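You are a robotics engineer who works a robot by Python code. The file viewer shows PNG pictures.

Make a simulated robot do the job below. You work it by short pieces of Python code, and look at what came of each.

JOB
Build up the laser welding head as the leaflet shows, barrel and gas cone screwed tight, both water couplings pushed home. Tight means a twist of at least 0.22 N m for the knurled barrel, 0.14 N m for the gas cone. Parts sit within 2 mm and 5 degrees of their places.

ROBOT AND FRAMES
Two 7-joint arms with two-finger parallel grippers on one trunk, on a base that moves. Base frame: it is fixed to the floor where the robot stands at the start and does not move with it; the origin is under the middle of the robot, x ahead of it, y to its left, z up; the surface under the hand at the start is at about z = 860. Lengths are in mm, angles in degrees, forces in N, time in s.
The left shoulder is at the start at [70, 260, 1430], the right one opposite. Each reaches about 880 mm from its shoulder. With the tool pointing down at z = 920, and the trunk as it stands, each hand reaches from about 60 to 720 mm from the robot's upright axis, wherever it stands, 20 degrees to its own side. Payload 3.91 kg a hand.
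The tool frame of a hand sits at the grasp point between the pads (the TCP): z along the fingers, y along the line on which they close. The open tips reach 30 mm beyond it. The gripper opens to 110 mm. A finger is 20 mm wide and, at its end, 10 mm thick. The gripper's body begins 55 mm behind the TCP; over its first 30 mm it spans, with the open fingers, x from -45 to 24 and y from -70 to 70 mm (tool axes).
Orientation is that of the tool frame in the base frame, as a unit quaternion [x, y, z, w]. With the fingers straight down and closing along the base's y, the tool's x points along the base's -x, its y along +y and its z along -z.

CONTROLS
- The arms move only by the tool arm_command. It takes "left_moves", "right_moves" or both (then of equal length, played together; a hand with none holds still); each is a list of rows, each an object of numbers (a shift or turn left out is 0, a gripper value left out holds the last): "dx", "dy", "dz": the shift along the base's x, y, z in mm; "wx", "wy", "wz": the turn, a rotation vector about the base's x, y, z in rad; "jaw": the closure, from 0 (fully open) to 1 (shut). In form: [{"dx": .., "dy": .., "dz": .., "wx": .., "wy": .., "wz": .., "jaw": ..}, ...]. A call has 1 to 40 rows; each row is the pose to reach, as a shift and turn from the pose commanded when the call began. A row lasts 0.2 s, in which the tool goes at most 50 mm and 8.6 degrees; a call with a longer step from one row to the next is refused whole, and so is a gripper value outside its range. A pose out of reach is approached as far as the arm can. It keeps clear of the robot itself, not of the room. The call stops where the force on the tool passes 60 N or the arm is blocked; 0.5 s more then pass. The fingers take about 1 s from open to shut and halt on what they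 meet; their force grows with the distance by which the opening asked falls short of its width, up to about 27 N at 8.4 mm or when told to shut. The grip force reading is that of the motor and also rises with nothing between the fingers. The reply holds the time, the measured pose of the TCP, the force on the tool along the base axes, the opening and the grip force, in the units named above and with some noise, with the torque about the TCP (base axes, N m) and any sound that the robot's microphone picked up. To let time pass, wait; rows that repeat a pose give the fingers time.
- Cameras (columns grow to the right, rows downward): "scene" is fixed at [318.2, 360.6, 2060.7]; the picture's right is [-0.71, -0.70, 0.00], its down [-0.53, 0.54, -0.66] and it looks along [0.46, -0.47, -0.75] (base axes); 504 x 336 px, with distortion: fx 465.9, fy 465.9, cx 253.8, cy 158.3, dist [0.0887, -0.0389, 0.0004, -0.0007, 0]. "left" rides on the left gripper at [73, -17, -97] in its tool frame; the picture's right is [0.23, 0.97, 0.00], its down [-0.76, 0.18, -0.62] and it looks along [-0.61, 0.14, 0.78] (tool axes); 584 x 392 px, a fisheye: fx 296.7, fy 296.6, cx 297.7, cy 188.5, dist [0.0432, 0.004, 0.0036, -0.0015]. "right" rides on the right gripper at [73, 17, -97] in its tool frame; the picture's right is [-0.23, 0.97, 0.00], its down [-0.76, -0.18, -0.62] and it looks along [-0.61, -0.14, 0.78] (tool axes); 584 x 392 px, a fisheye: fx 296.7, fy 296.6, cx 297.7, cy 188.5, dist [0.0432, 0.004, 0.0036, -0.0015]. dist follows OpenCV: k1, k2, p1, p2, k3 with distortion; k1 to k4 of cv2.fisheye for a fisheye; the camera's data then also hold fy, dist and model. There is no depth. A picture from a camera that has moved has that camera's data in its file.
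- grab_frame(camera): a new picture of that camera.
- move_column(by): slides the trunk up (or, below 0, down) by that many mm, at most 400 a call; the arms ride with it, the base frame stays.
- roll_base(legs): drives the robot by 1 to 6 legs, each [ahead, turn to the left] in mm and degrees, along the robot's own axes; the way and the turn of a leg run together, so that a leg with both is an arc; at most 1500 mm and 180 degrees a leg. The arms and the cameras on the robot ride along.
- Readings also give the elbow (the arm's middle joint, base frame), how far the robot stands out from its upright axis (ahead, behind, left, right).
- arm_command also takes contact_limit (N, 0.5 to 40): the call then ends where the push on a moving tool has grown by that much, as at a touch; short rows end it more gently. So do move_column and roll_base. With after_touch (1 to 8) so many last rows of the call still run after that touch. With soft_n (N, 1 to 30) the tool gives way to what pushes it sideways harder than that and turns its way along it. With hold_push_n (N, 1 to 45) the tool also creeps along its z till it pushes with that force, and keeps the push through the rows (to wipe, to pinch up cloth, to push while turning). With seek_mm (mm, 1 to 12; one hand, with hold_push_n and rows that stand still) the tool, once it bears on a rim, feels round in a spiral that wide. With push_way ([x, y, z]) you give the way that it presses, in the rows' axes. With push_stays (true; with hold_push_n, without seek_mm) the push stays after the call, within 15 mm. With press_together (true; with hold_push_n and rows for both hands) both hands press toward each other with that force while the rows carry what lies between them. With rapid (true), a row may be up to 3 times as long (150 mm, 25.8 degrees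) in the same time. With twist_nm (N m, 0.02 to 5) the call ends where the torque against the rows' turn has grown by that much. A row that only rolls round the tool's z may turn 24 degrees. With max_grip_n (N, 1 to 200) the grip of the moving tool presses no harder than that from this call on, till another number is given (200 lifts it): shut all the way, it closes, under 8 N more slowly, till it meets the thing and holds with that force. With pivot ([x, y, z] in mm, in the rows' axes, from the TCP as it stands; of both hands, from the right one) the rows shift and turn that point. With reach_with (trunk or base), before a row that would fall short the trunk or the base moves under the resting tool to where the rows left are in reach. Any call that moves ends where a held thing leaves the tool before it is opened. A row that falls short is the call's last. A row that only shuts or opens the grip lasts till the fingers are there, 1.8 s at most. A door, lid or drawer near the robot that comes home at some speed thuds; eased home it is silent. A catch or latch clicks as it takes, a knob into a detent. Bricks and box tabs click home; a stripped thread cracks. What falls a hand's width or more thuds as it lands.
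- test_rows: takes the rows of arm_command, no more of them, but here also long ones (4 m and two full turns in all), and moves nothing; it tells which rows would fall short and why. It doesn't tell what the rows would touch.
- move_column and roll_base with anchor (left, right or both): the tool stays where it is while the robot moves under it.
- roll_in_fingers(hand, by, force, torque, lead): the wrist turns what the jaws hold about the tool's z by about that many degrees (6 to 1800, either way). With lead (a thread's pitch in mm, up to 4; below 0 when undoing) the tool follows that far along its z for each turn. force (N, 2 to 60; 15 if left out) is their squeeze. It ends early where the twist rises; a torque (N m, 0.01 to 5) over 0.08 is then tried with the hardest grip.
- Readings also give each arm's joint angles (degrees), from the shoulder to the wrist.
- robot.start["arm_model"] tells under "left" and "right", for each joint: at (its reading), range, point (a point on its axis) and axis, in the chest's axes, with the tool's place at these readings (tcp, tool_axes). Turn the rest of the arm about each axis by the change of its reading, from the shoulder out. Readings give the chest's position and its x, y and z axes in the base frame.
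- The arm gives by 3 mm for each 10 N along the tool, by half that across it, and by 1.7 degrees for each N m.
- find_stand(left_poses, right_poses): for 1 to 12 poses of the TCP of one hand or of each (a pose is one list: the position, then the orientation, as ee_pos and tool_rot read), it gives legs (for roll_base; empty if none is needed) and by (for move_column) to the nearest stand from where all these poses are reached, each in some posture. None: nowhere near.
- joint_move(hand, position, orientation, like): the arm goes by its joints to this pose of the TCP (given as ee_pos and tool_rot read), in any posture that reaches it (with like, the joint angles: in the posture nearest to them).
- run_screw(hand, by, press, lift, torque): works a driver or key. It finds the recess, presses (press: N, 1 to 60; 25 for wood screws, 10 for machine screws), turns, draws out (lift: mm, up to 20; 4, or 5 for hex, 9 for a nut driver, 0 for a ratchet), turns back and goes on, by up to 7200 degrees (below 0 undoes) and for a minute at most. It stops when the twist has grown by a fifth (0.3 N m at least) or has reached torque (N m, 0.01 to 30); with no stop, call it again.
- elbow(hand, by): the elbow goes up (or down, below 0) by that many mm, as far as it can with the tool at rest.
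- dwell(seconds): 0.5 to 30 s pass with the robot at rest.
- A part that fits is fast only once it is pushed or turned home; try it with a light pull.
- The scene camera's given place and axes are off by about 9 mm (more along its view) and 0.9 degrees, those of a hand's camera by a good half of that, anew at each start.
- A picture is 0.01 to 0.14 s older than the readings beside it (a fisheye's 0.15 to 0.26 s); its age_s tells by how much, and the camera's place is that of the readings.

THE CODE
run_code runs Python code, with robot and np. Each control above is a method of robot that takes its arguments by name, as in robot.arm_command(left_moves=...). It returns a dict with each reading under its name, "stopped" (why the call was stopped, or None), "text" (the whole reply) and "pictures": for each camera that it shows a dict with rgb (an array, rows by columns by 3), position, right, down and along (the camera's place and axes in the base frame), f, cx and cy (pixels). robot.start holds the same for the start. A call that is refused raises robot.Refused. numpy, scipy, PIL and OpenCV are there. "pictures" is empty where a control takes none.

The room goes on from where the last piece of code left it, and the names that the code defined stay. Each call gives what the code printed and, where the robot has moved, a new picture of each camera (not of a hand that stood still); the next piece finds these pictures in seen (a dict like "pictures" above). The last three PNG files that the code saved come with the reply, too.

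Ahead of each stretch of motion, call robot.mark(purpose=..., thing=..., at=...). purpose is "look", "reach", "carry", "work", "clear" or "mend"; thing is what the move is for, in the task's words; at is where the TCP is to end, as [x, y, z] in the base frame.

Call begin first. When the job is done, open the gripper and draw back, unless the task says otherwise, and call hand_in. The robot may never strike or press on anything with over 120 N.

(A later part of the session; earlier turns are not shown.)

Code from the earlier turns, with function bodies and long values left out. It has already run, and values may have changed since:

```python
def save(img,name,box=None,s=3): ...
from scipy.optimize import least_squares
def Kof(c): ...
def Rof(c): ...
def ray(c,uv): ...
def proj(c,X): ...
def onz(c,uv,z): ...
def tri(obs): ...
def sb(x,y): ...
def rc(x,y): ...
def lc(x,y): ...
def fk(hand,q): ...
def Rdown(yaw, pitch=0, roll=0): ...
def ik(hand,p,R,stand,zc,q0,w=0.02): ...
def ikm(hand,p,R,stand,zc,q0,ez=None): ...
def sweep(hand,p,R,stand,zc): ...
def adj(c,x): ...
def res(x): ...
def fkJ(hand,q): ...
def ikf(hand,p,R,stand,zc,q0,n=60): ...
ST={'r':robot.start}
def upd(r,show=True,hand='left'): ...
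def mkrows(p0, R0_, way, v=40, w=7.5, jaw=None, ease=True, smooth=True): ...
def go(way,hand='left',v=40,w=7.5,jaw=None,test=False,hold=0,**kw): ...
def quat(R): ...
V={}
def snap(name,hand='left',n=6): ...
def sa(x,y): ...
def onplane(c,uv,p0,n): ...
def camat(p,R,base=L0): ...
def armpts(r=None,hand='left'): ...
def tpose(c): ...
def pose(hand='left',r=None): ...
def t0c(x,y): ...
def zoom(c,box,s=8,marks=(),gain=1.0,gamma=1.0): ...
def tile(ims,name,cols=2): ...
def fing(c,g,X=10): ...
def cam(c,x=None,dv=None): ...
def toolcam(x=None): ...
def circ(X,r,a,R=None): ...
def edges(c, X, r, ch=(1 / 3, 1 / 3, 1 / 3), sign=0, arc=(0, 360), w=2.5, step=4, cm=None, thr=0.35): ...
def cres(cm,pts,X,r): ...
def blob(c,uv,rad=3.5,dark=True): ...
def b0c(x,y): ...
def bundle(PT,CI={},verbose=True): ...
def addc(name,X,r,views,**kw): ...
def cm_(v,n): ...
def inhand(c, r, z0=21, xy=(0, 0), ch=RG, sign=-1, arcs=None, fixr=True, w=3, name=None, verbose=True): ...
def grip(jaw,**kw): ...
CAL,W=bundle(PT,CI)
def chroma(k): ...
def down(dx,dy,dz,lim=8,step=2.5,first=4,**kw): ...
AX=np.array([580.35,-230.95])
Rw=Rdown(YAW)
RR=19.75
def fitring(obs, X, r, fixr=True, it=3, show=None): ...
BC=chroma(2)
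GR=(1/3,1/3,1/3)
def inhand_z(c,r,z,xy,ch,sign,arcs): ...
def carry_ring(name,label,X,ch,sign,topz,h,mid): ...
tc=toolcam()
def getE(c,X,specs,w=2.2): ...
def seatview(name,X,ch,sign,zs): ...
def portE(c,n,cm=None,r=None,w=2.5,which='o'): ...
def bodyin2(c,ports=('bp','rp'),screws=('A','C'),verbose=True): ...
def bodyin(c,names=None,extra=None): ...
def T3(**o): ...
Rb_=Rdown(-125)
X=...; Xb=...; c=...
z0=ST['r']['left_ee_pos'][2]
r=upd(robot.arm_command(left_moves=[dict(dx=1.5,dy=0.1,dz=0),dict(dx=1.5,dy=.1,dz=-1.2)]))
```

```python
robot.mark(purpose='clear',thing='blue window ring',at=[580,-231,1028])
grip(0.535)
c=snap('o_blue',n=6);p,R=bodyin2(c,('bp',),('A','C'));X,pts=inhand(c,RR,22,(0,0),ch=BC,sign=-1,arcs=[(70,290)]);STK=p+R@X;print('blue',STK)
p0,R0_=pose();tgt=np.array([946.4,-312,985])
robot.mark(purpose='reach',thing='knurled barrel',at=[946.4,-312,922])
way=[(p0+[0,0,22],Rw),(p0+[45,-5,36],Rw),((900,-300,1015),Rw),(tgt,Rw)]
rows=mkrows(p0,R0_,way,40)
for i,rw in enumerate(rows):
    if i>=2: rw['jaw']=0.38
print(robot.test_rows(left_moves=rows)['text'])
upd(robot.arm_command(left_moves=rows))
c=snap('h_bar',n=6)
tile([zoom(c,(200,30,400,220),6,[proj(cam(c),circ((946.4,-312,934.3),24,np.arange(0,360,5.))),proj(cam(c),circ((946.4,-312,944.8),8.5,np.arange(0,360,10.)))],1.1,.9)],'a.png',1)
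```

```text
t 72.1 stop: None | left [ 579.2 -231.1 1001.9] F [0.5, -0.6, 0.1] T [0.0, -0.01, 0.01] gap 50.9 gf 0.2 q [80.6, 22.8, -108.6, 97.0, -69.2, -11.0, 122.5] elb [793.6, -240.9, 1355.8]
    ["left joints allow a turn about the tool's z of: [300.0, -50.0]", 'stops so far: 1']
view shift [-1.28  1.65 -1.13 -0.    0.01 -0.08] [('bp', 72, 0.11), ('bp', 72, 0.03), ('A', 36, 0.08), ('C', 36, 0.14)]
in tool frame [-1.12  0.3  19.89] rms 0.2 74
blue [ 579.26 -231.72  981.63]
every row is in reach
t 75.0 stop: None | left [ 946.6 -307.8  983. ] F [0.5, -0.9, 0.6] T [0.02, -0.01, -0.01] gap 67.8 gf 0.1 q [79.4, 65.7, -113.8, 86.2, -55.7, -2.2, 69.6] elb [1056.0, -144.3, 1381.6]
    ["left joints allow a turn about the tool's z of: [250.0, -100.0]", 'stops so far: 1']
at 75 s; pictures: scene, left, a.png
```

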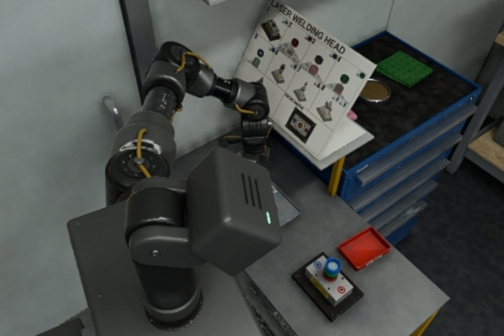

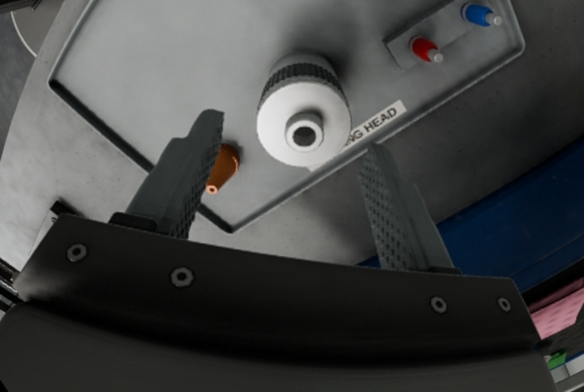

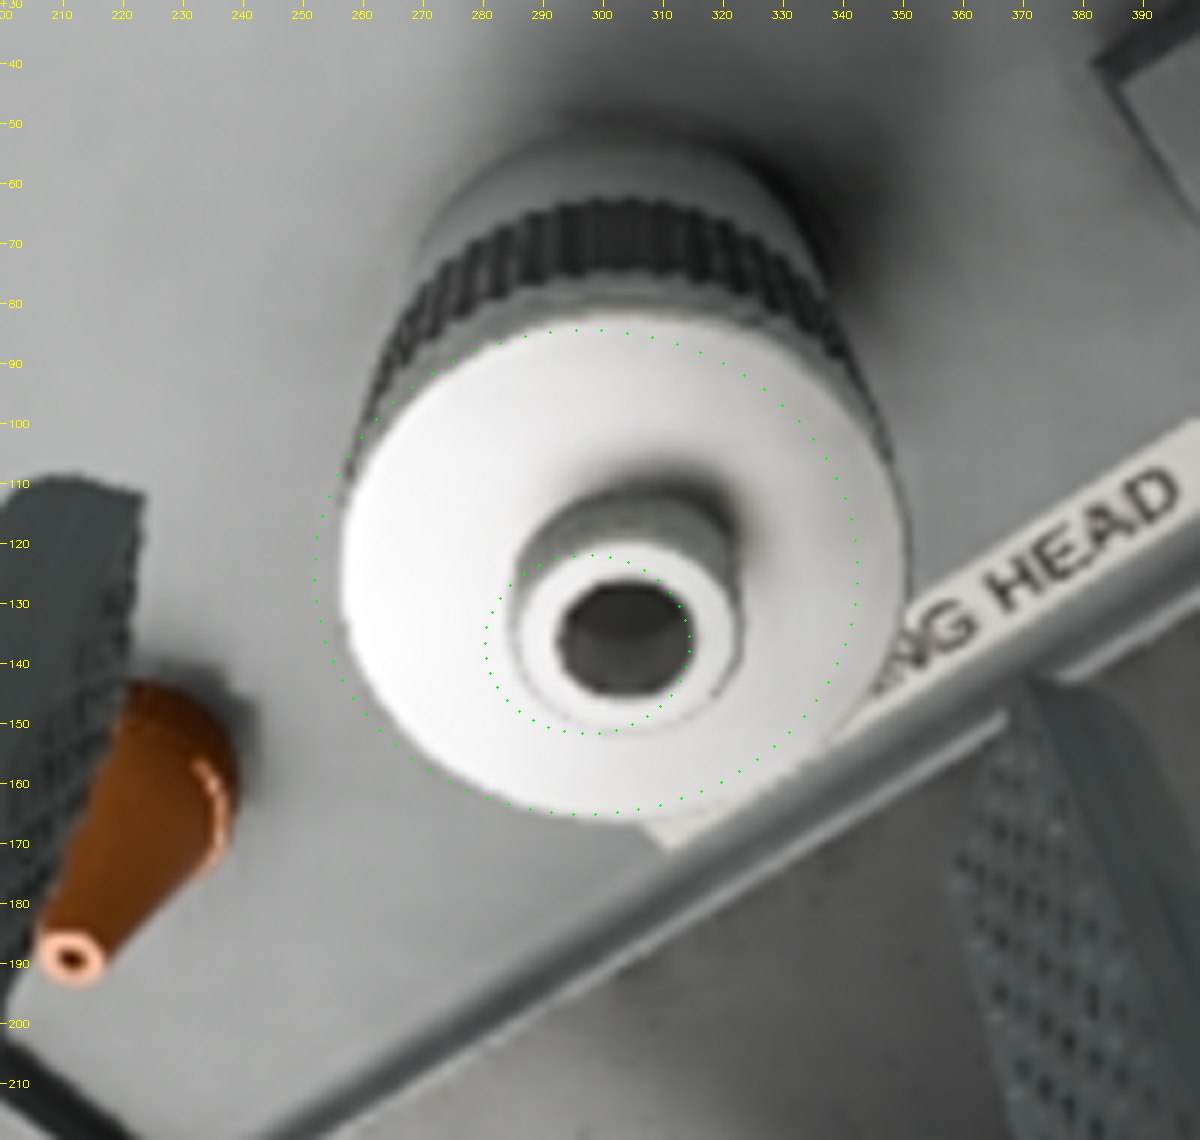

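```python
print(tpose(V['h_bar'])[0])
g=T3(h_bar=(304,136),t0=t0c(644,488),h_red=(557,147));print(g)
c=V['h_bar']
Xh=onz(cam(c),(304,136),g[0][2])
Xh,rh,E=fitring([('h_bar',dict(sign=1))],Xh,5.8,fixr=True)
e=E[0][1];s=least_squares(lambda x:cres(cam(c),e,np.r_[x[:2],945.],x[2]),[Xh[0],Xh[1],5.8]);print('hole at z945',s.x);HOLE=s.x
e=edges(c,np.r_[s.x[:2],934.5],24.8,GR,-1,(0,360),3)
s=least_squares(lambda x:cres(cam(c),e,np.r_[HOLE[:2],x[0]],x[1]),[934.5,24.8],loss='soft_l1',f_scale=.3);print('shoulder',s.x,s.fun.std());SH=s.x
print('cone tip',T3(h_bar=(211.6,189.2),t0=t0c(265,461),L0=lc(135,652)))
go([((HOLE[0],HOLE[1],923),Rw)],v=25)
c=snap('g_bar',n=6);tp,tR=tpose(c);print(tp)
X0=tR.T@(np.r_[HOLE[:2],945.]-tp);print(X0)
tile([zoom(c,(170,60,420,270),5,[proj(tc,circ(X0,HOLE[2],np.arange(0,360,10.))),proj(tc,circ(X0+[0,0,945-SH[0]],SH[1],np.arange(0,360,5.))),proj(tc,circ(X0+[0,0,82],SH[1],np.arange(-80,80,5.)))],1.2,.9)],'a.png',1)
```

```text
[ 947.2  -309.34  984.57]
(array([ 947.52, -314.83,  942.15]), array([0.67, 0.91, 0.88]))
ring [ 948.71 -314.38  943.83] 5.8 rms 0.21 90
hole at z945 [ 949.16 -313.91    5.75]
shoulder [935.2   24.86] 0.6360034372412282
cone tip (array([ 856.12, -309.12,  907.84]), array([1.06, 0.64, 1.35]))
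t 76.3 stop: None | left [ 948.6 -314.4  923.5] F [0.2, -0.2, -0.7] T [0.02, 0.01, 0.04] gap 67.8 gf 0.1 q [72.8, 59.8, -117.2, 76.6, -47.2, 0.5, 68.5] elb [1028.4, -160.4, 1349.5]
    ["left joints allow a turn about the tool's z of: [250.0, -110.0]", 'stops so far: 1']
[ 948.39 -314.56  925.29]
[  1.05  -0.19 -19.7 ]
at 76 s; pictures: scene, left, a.png
```

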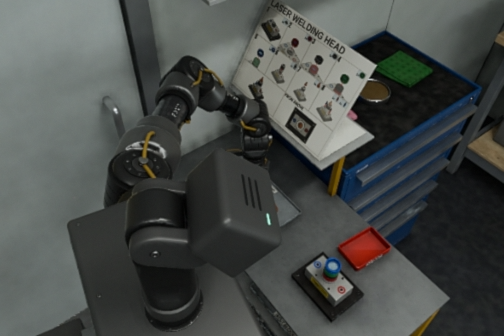

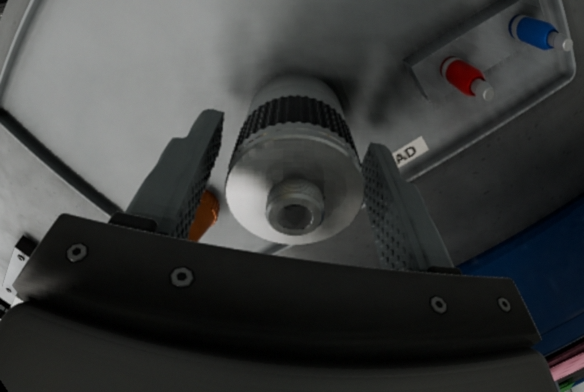

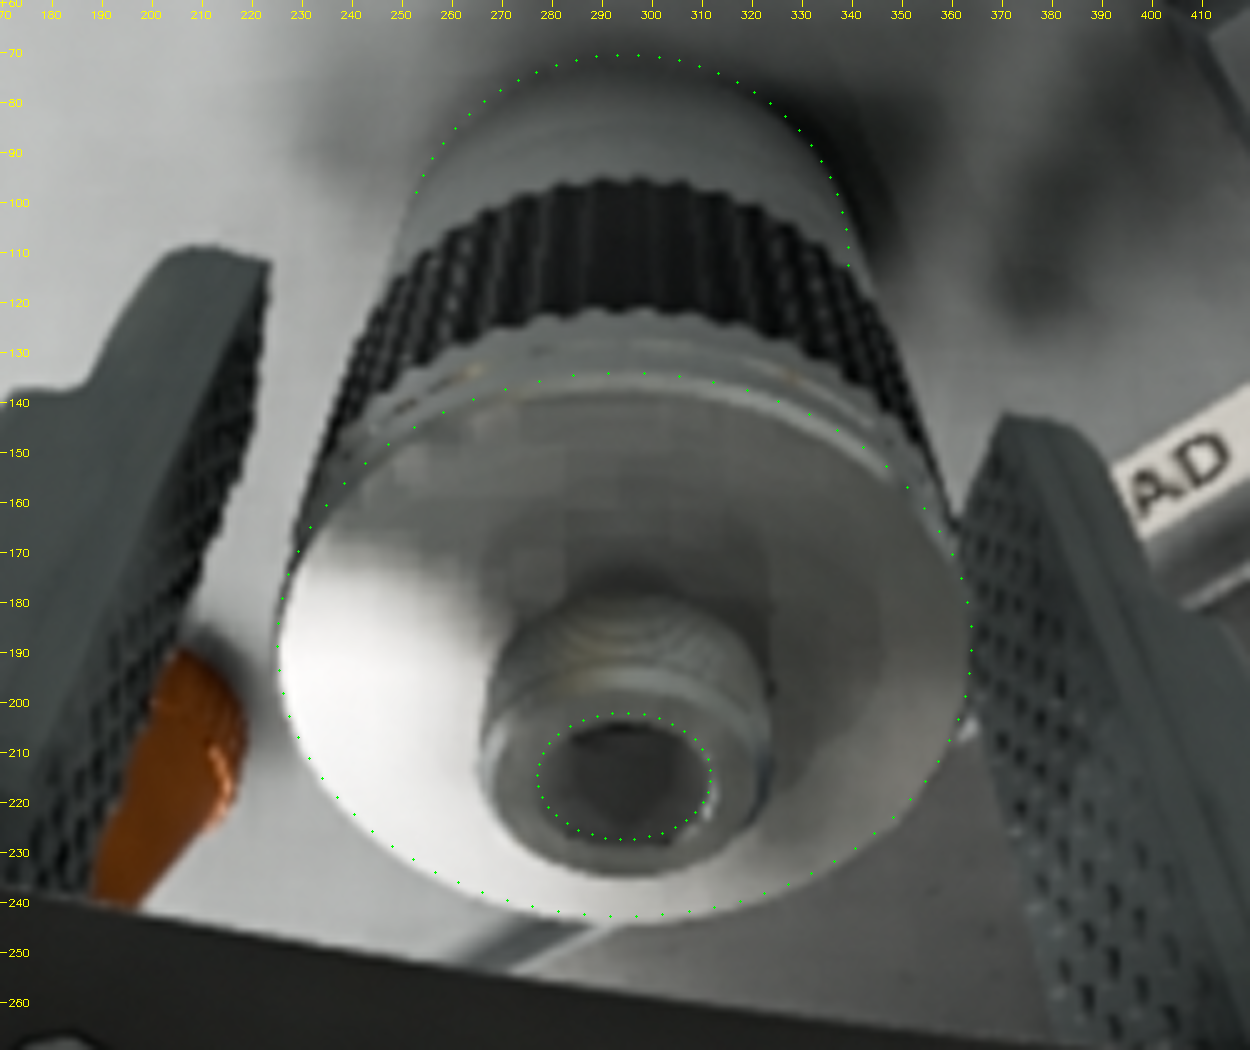

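```python
r=grip(1.0,max_grip_n=200)
c=snap('c_bar',n=4)
if 44<r['left_finger_gap']<54:
    p0,_=pose();tgt=np.array([579.8,-231.4,1052])-Rw@np.array([0.3,0,0])
    robot.mark(purpose='carry',thing='knurled barrel',at=[579.8,-231.4,987])
    go([(p0+[0,0,45],Rw),(p0+[-25,20,105],Rw),((840,-262,1066),Rw),((tgt[0]+90,tgt[1]-4,tgt[2]+14),Rw),((tgt[0]+20,tgt[1],tgt[2]+8),Rw),(tgt,Rw)],v=32)
    c=snap('p_bar',n=8)
    p,R=bodyin2(c,('bp',),('A','B','C'));print(p,R[:,2])
    cm=cam(dict(c,tp=(p,R)))
    tile([zoom(c,(190,0,410,260),5,[proj(cm,circ(np.r_[AX,981.6],RR,np.arange(-70,130,4.))),proj(cm,np.array([W[n] for n in('rp','bp','A','B','C','D')]))],1.2,.9)],'a.png',1)
```

```text
t 77.5 stop: None | left [ 948.9 -315.2  923.5] F [-0.1, 0.9, 0.7] T [0.0, 0.02, -0.02] gap 50.9 gf 26.9 q [72.8, 59.7, -117.1, 76.5, -47.3, 0.5, 68.5] elb [1025.8, -160.6, 1347.6]
    ["left joints allow a turn about the tool's z of: [250.0, -110.0]", 'stops so far: 1']
t 81.4 stop: None | left [ 578.1 -231.4 1050.2] F [-0.7, -0.2, -1.9] T [0.0, 0.0, -0.05] gap 50.9 gf 27.0 q [87.6, 23.2, -110.3, 102.7, -69.8, -6.5, 127.5] elb [797.5, -248.9, 1401.4]
    ["left joints allow a turn about the tool's z of: [310.0, -40.0]", 'stops so far: 1']
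view shift [ 1.13  1.14  0.3   0.02 -0.01 -0.01] [('bp', 72, 0.13), ('bp', 72, -0.01), ('A', 36, 0.42), ('B', 36, 0.09), ('C', 36, 0.24)]
[ 578.63 -230.87 1050.82] [ 0.  0. -1.]
at 81 s; pictures: scene, left, a.png
```

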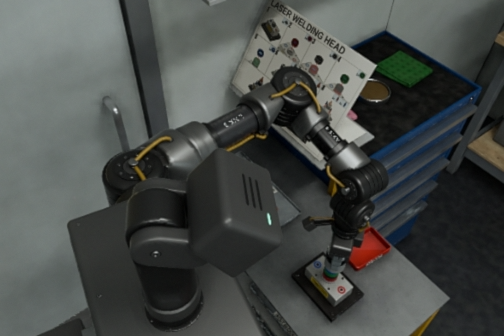

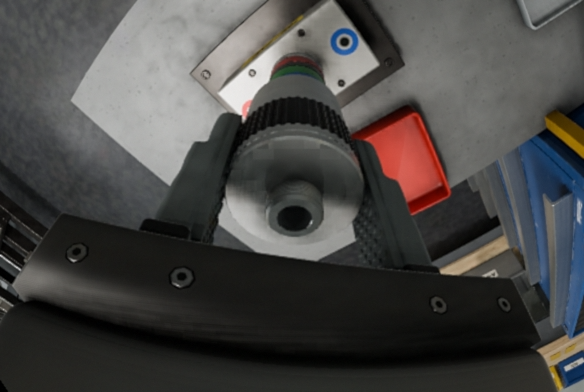

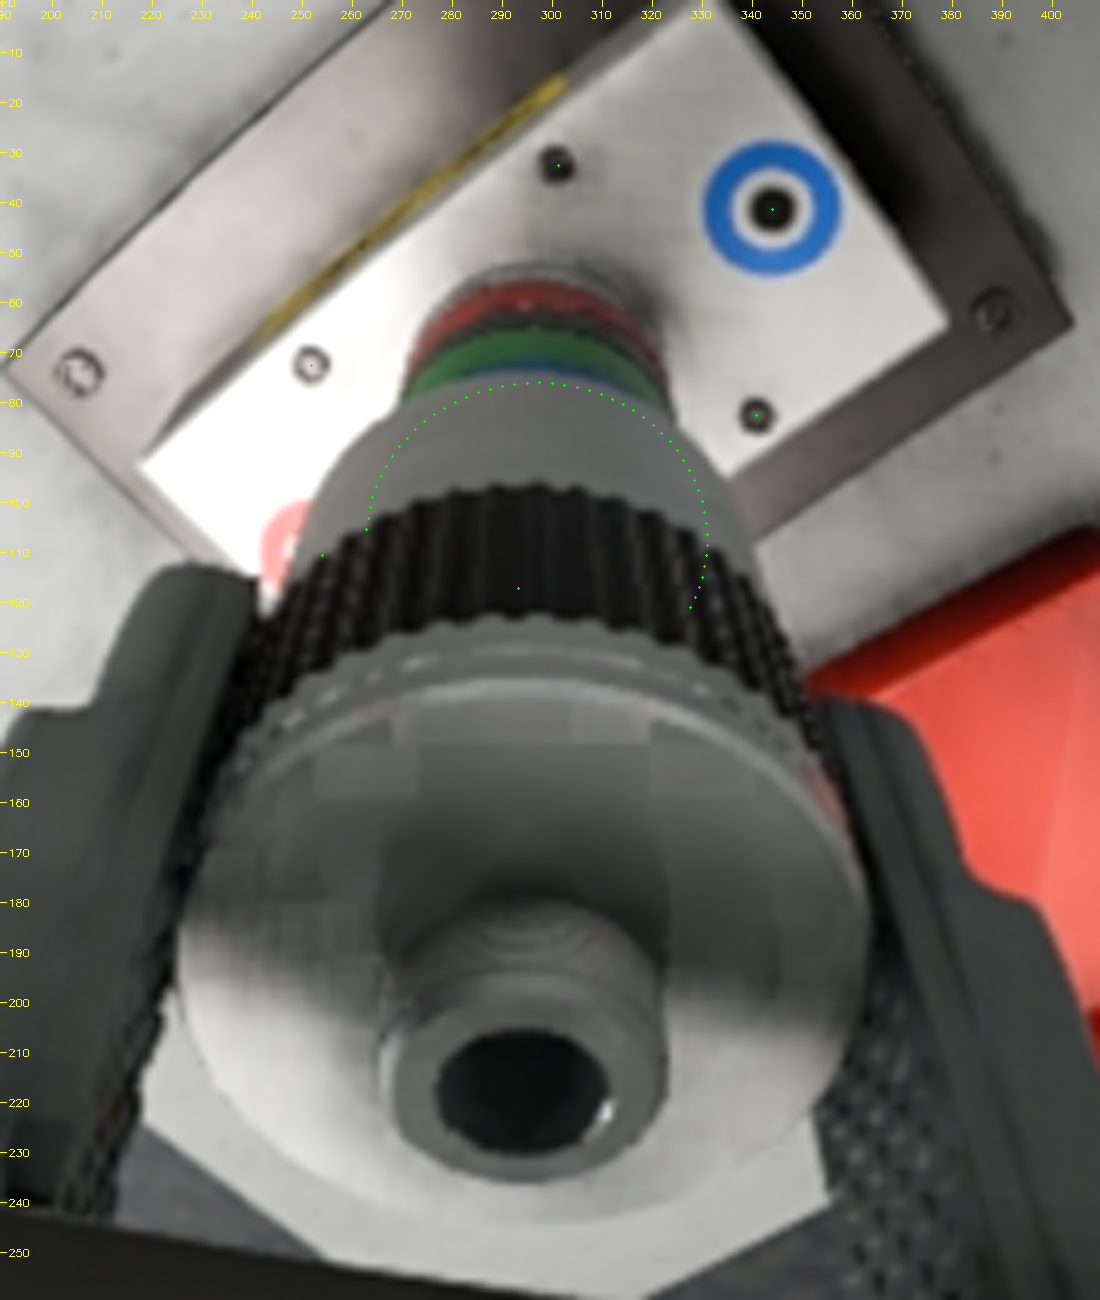

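```python
c=V['p_bar']
X=np.array([-0.2,-0.3,-19.7])
for it in range(3):
    eh=edges(c,X,5.75,GR,1,(0,360),2.5,5,cm=tc)
    es=edges(c,X+[0,0,9.8],24.86,GR,0,(120,175),2.5,3,cm=tc)
    s=least_squares(lambda x:np.r_[cres(tc,eh,x,5.75),cres(tc,es,x+[0,0,9.8],24.86)],X,loss='soft_l1',f_scale=.3);X=s.x
print('top',X,s.fun.std())
c2=V['g_bar'];X2=np.array([.4,-0.1,-19.7])
for it in range(3):
    es2=edges(c2,X2+[0,0,9.8],24.86,GR,-1,(75,290),2.5,3,cm=tc)
    s=least_squares(lambda x:cres(tc,es2,x+[0,0,9.8],24.86),X2,loss='soft_l1',f_scale=.3);X2=s.x
print('top before grip',X2,s.fun.std())
sat=lambda im:im.max(2)-im.min(2)
Xb_=np.array([-0.2,-0.3,61.])
eb=np.vstack([edges(c,Xb_,24.6,GR,1,(-80,-45),3,2,cm=tc),edges(c,Xb_,24.6,GR,1,(42,85),3,2,cm=tc),edges(c,Xb_,24.6,sat,1,(-30,28),3,2,cm=tc)])
for z in (58,60,62):
    s=least_squares(lambda x:cres(tc,eb,np.r_[x[:2],z],x[2]),[0,0,24.6],loss='soft_l1',f_scale=.3);print('bottom',z,s.x,s.fun.std())
p,R=bodyin2(c,('bp',),('A','B','C'));cm=cam(dict(c,tp=(p,R)))
eg=edges(c,np.r_[AX,969.8],RR,lambda im:im[...,1]-im[...,2],1,(5,55),2.5,3,cm=cm)
print('blue lower edge',least_squares(lambda x:cres(cm,eg,np.r_[x,969.8],RR),AX).x)
print('tool',p,'axis at bottom',p+R@np.array([0,0,61]))
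tile([zoom(c,(220,50,370,250),6,[eh,es,eb,(eg,(255,0,0))],1.2,.9)],'a.png',1)
```

```text
top [ -0.25  -0.08 -19.8 ] 0.3883257016653068
top before grip [ -0.16   0.   -19.44] 0.3569847738620446
bottom 58 [-0.45 -0.15 25.48] 0.5542953919679698
bottom 60 [-1.35  0.05 25.83] 0.5542953395434314
bottom 62 [-2.26  0.25 26.17] 0.5542954408867808
view shift [ 1.13  1.14  0.3   0.02 -0.01 -0.01] [('bp', 72, 0.13), ('bp', 72, -0.01), ('A', 36, 0.42), ('B', 36, 0.09), ('C', 36, 0.24)]
blue lower edge [ 579.78 -231.19]
tool [ 578.63 -230.87 1050.82] axis at bottom [ 578.74 -230.75  989.83]
at 81 s; pictures: a.png
```

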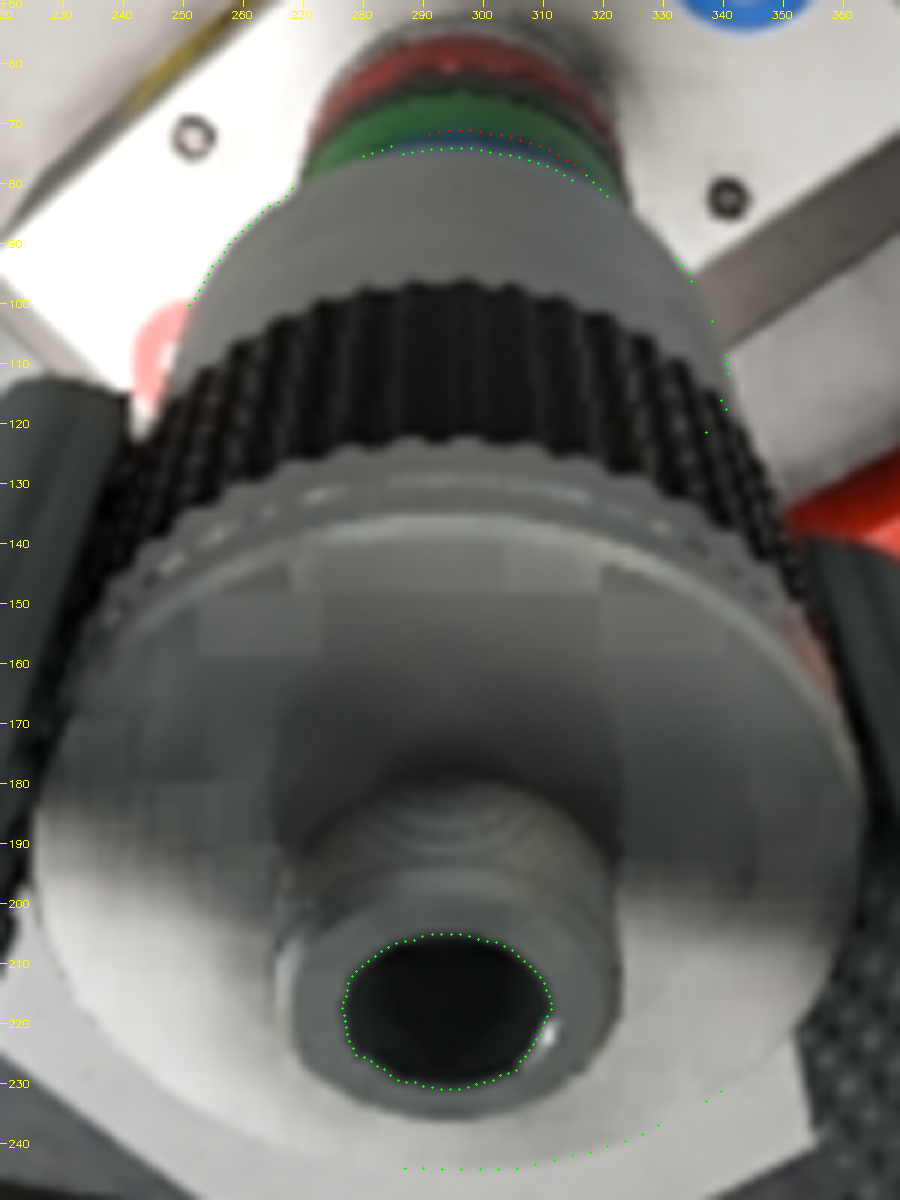

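```python
zs=[-3,-6,-8.5,-11,-14]+list(np.arange(-18,-59,-5.))+[-61,-63.5,-66,-68.5,-71,-73]
rows=[dict(dx=float(1.8+0.6*min(1,max(0,(-z-14)/45))),dy=float(-0.45+0.35*min(1,max(0,(-z-14)/45))),dz=float(z)) for z in zs]
z0=ST['r']['left_ee_pos'][2]
r=upd(robot.arm_command(left_moves=rows,contact_limit=6));print('went',z0-r['left_ee_pos'][2])
c=snap('s_bar',n=6);p,R=bodyin2(c,('bp',),('A',));print(p);cm=cam(dict(c,tp=(p,R)))
tile([zoom(c,(190,0,410,260),4,[proj(cm,circ(np.r_[AX,916],25.3,np.arange(-70,130,4.))),proj(cm,circ(np.r_[AX,927.5],25.3,np.arange(-70,130,4.)))],1.2,.9)],'a.png',1)
```

```text
t 85.8 stop: stopped in row 20 (left hand): the force on the tool changed by as much as was asked; the commanded pose now lies on the row's line, as far along as the tool got | left [ 581.9 -230.   984.1] F [1.2, 0.9, -2.2] T [-0.05, -0.1, 0.05] gap 50.9 gf 27.1 q [80.6, 21.8, -113.4, 95.6, -64.1, -11.1, 121.8] elb [790.8, -242.1, 1356.1]
    ["left joints allow a turn about the tool's z of: [300.0, -50.0]", 'stops so far: 1', "stopped in row 20 (left hand): the force on the tool changed by as much as was asked; the commanded pose now lies on the row's line, as far along as the tool got"]
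went 66.10000000000002
view shift [ 0.49  1.16 -3.08 -0.    0.01 -0.03] [('bp', 72, 0.11), ('bp', 72, 0.07), ('A', 36, 0.2)]
[ 581.68 -230.38  983.12]
at 86 s; pictures: scene, left, a.png
```

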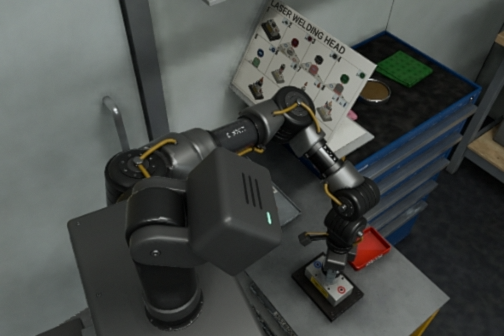

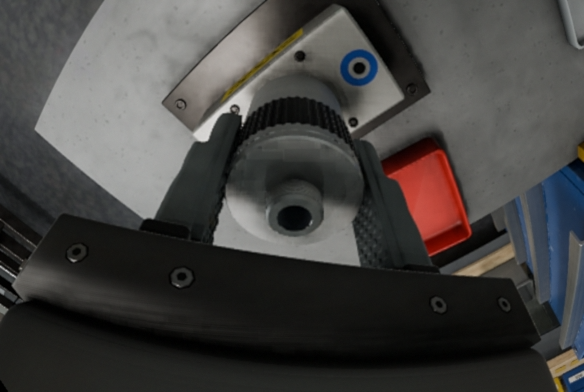

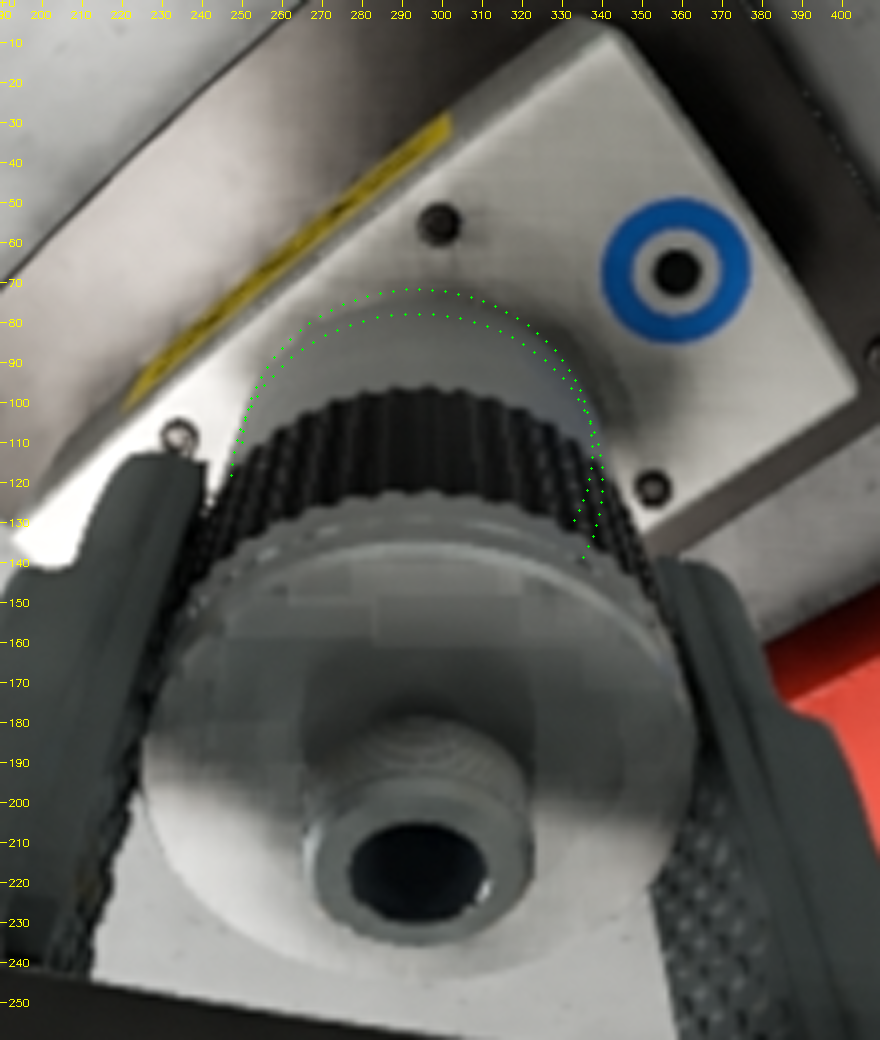

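```python
robot.mark(purpose='work',thing='knurled barrel',at=[580.6,-230.9,976])
angs=[0,0,8]+list(np.arange(28,269,20.))+[276]
rows=[dict(dx=-0.9,dy=-0.45,wz=float(-np.radians(a))) for a in angs]
print(robot.test_rows(left_moves=rows)['text'])
r=upd(robot.arm_command(left_moves=rows,hold_push_n=5,twist_nm=0.25))
c=snap('t1_bar',n=6);tp,tR=tpose(c);print(tp,np.degrees(np.arctan2(-tR[1,0],-tR[0,0])))
cm=cam(c)
tile([zoom(c,(150,0,450,260),4,[proj(cm,np.array([W[n] for n in('rp','bp','A','B','C','D')]))],1.2,.9)],'a.png',1)
```

```text
every row is in reach
t 89.8 stop: None | left [ 580.1 -230.1  982.9] F [0.6, 3.6, 3.2] T [-0.04, -0.03, 0.09] gap 50.9 gf 26.9 q [96.7, 8.4, -147.8, 98.7, -32.7, -0.5, -140.9] elb [710.7, -239.2, 1445.5]
    ["left joints allow a turn about the tool's z of: [30.0, -330.0]", 'stops so far: 1']
[ 579.17 -229.92  982.89] -66.14586920238055
at 90 s; pictures: scene, left, a.png
```

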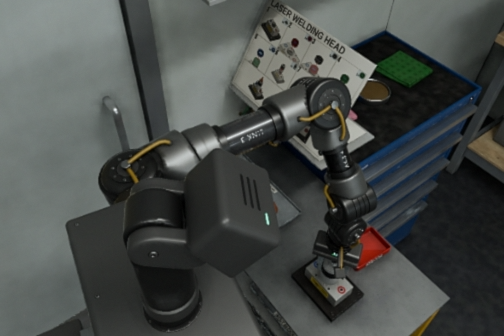

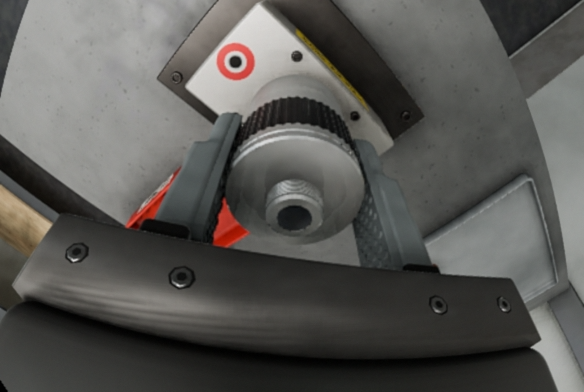

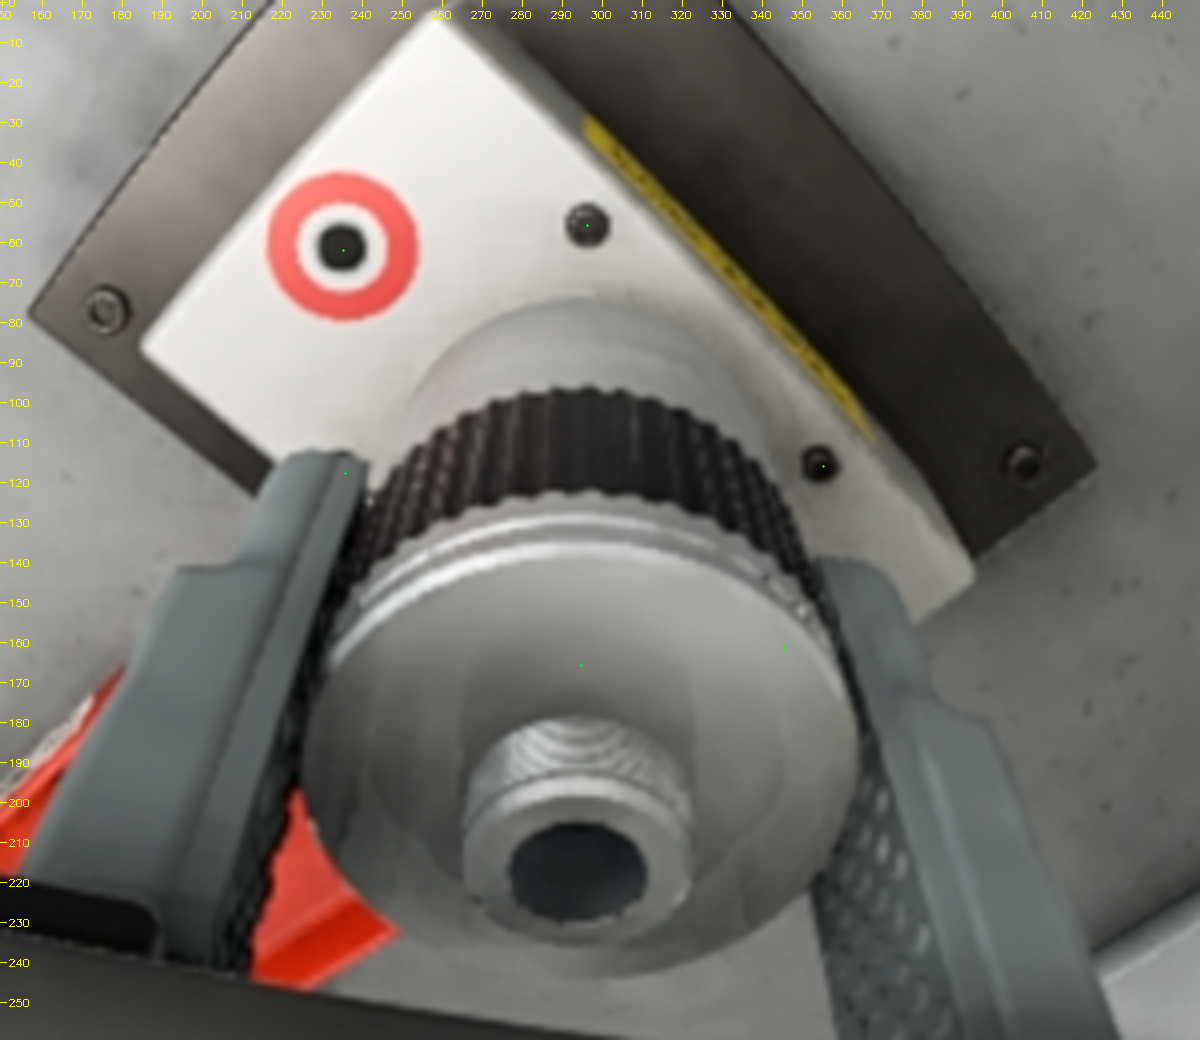

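```python
p,R=bodyin2(V['t1_bar'],('rp',),('A','B'));print(p,R[:,2])
robot.mark(purpose='work',thing='knurled barrel',at=[580.4,-230.9,976])
r=upd(robot.roll_in_fingers(hand='left',by=1800,force=20,torque=0.32,lead=1.5))
c=snap('t2_bar',n=6);tp,tR=tpose(c);print(tp,np.degrees(np.arctan2(-tR[1,0],-tR[0,0])))
cm=cam(c)
tile([zoom(c,(150,0,450,260),4,[proj(cm,np.array([W[n] for n in('rp','bp','A','B','C','D')]))],1.2,.9)],'a.png',1)
```

```text
view shift [ 0.31  0.11  0.26  0.   -0.05  0.26] [('rp', 72, -0.03), ('rp', 72, -0.04), ('A', 36, 0.19), ('B', 36, 0.14)]
[ 579.48 -229.82  983.15] [-0.  0. -1.]
t 150.9 stop: the twist at the wrist rose to the torque asked for | left [ 580.9 -231.   978.8] F [-0.3, -0.7, -0.5] T [0.02, -0.04, 0.0] gap 65.0 gf 0.1 q [68.4, 24.3, -92.7, 92.0, -78.8, -19.9, -10.0] elb [808.3, -224.5, 1297.2]
    ['stops so far: 1', 'fingers rolled: 781.0', 'strokes: 7', 'stopped: the twist at the wrist rose to the torque asked for']
[ 581.32 -230.85  978.54] 84.82102964109461
at 151 s; pictures: scene, left, a.png
```

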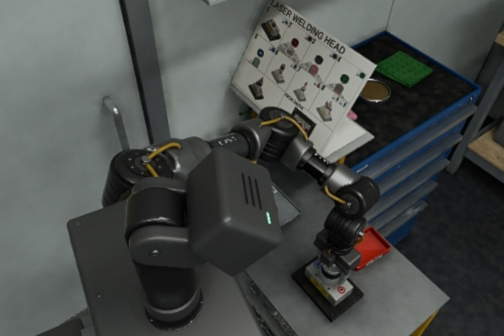

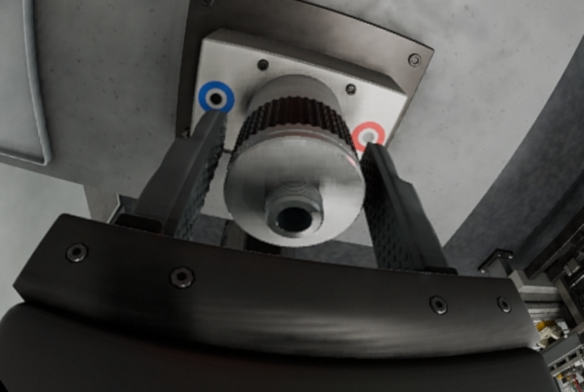

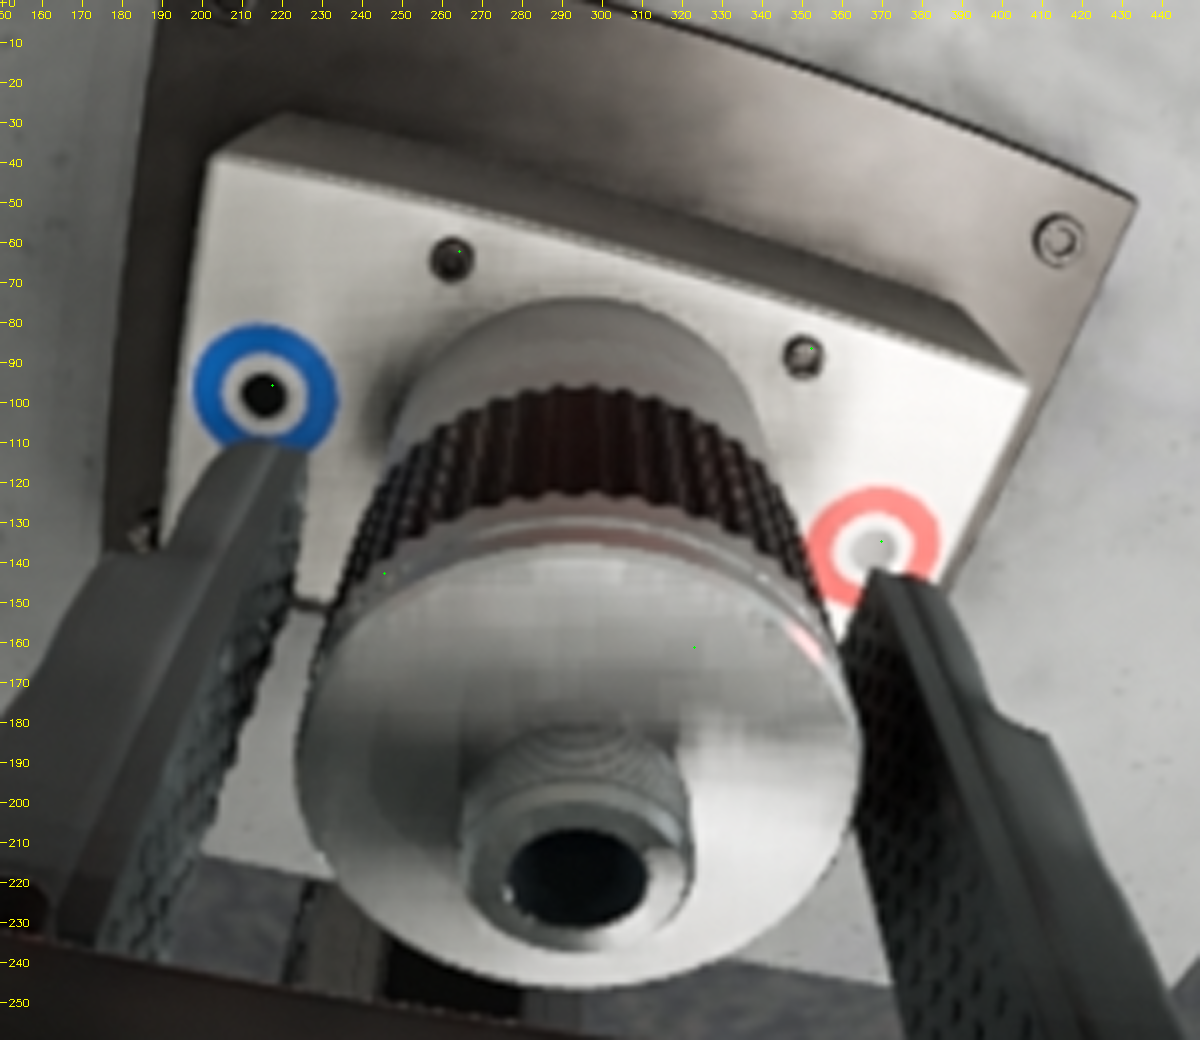

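```python
print(r['text'][-400:])
c=V['t2_bar'];p,R=bodyin2(c,('bp','rp'),('C','D'));print(p)
X=np.array([0,-0.1,-20.3])
for it in range(3):
    eh=edges(c,X,5.75,GR,1,(0,360),2.5,5,cm=tc)
    es=edges(c,X+[0,0,9.8],24.86,GR,-1,(75,290),2.5,3,cm=tc)
    s=least_squares(lambda x:np.r_[cres(tc,eh,x,5.75),cres(tc,es,x+[0,0,9.8],24.86)],X,loss='soft_l1',f_scale=.3);X=s.x
STUB=p+R@X;print('top',X,s.fun.std(),'world',STUB)
cm=cam(dict(c,tp=(p,R)))
tile([zoom(c,(235,55,355,125),10,[proj(cm,circ(np.r_[AX,916],25.3,np.arange(180,360,4.)))],1.2,.9)],'a.png',1)
# tray floor height from the foot of the holder, over all views
print(T3(h_green=(554.5,127),t0=(458,104),h_black=(426,169.5),h_blue=(419,129.5)))
print('cone', T3(h_bar=(211.6,189.2),t0=t0c(265,461),L0=lc(135,652)))
```

```text
lbow: [-41.5, 146.9, 1458.2]
trunk travel left (down, up): [-937.0, 3.0]
robot x, y, heading: [574.3, 280.7, -109.0]
stands out: [577.0, 284.0, 454.0, 613.0]
chest position: [573.7, 281.6, 1426.6]
chest axes: [[-0.3255, -0.9456, -0.0002], [0.9456, -0.3255, 0.0001], [-0.0002, -0.0002, 1.0]]
stops so far: 1
fingers rolled: 781.0
strokes: 7
stopped: the twist at the wrist rose to the torque asked for
view shift [-0.99 -1.39 -0.45  0.01  0.06  0.13] [('bp', 57, 0.11), ('bp', 65, 0.09), ('rp', 51, 0.05), ('rp', 59, 0.0), ('C', 36, 0.13), ('D', 36, 0.08)]
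[ 580.32 -232.24  978.09]
top [  0.3   -0.18 -21.06] 0.31476672591799004 world [ 580.49 -232.62  999.15]
(array([1090.86, -343.51,  863.07]), array([1.37, 1.18, 1.01, 0.94]))
cone (array([ 856.12, -309.12,  907.84]), array([1.06, 0.64, 1.35]))
at 151 s; pictures: a.png
```

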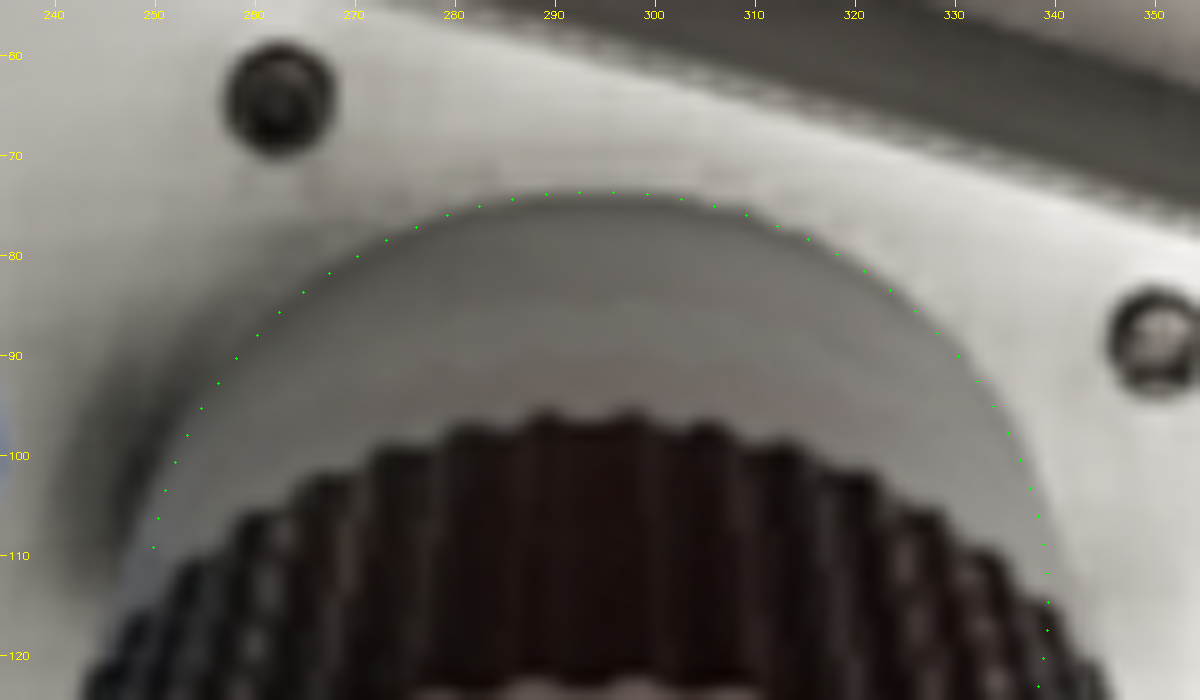

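```python
p0,R0_=pose()
robot.mark(purpose='clear',thing='knurled barrel',at=[581,-231,1045])
tgt=np.array([856,-309,950.])
way=[(p0+[0,0,30],Rdown(90)),(p0+[0,0,64],Rdown(108)),((650,-245,1052),Rdown(150)),((810,-295,1010),Rdown(198)),(tgt,Rdown(210))]
rows=mkrows(p0,R0_,way,40,7.8)
for i,rw in enumerate(rows):
    if i>=6: rw['jaw']=0.58
tt=robot.test_rows(left_moves=rows)['text'];print(tt,len(rows))
if tt.startswith('every'):
    robot.mark(purpose='reach',thing='gas cone',at=[856,-309,896])
    upd(robot.arm_command(left_moves=rows))
    c=snap('h_cone',n=6);print(tpose(c)[0])
    tile([zoom(c,(240,50,350,170),8,[proj(cam(c),np.array([856.1,-309.1,907.8]))],1.5,.8),zoom(V['h_bar'],(195,130,255,200),10,[],1.8,.7),zoom(V['h_blue'],(85,170,145,230),10,[],2.2,.7),zoom(V['L0'],(25,130,65,170),14,[],1.3,.8)],'a.png',2)
```

```text
every row is in reach 18
t 155.0 stop: None | left [ 857.  -308.4  949.2] F [-0.5, -0.8, 0.0] T [-0.04, -0.01, -0.01] gap 46.0 gf 0.1 q [71.0, 55.2, -106.0, 85.3, -57.5, -8.1, 78.2] elb [1000.5, -179.6, 1342.7]
    ["left joints allow a turn about the tool's z of: [260.0, -100.0]", 'stops so far: 1']
[ 856.98 -309.44  950.21]
at 155 s; pictures: scene, left, a.png
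```

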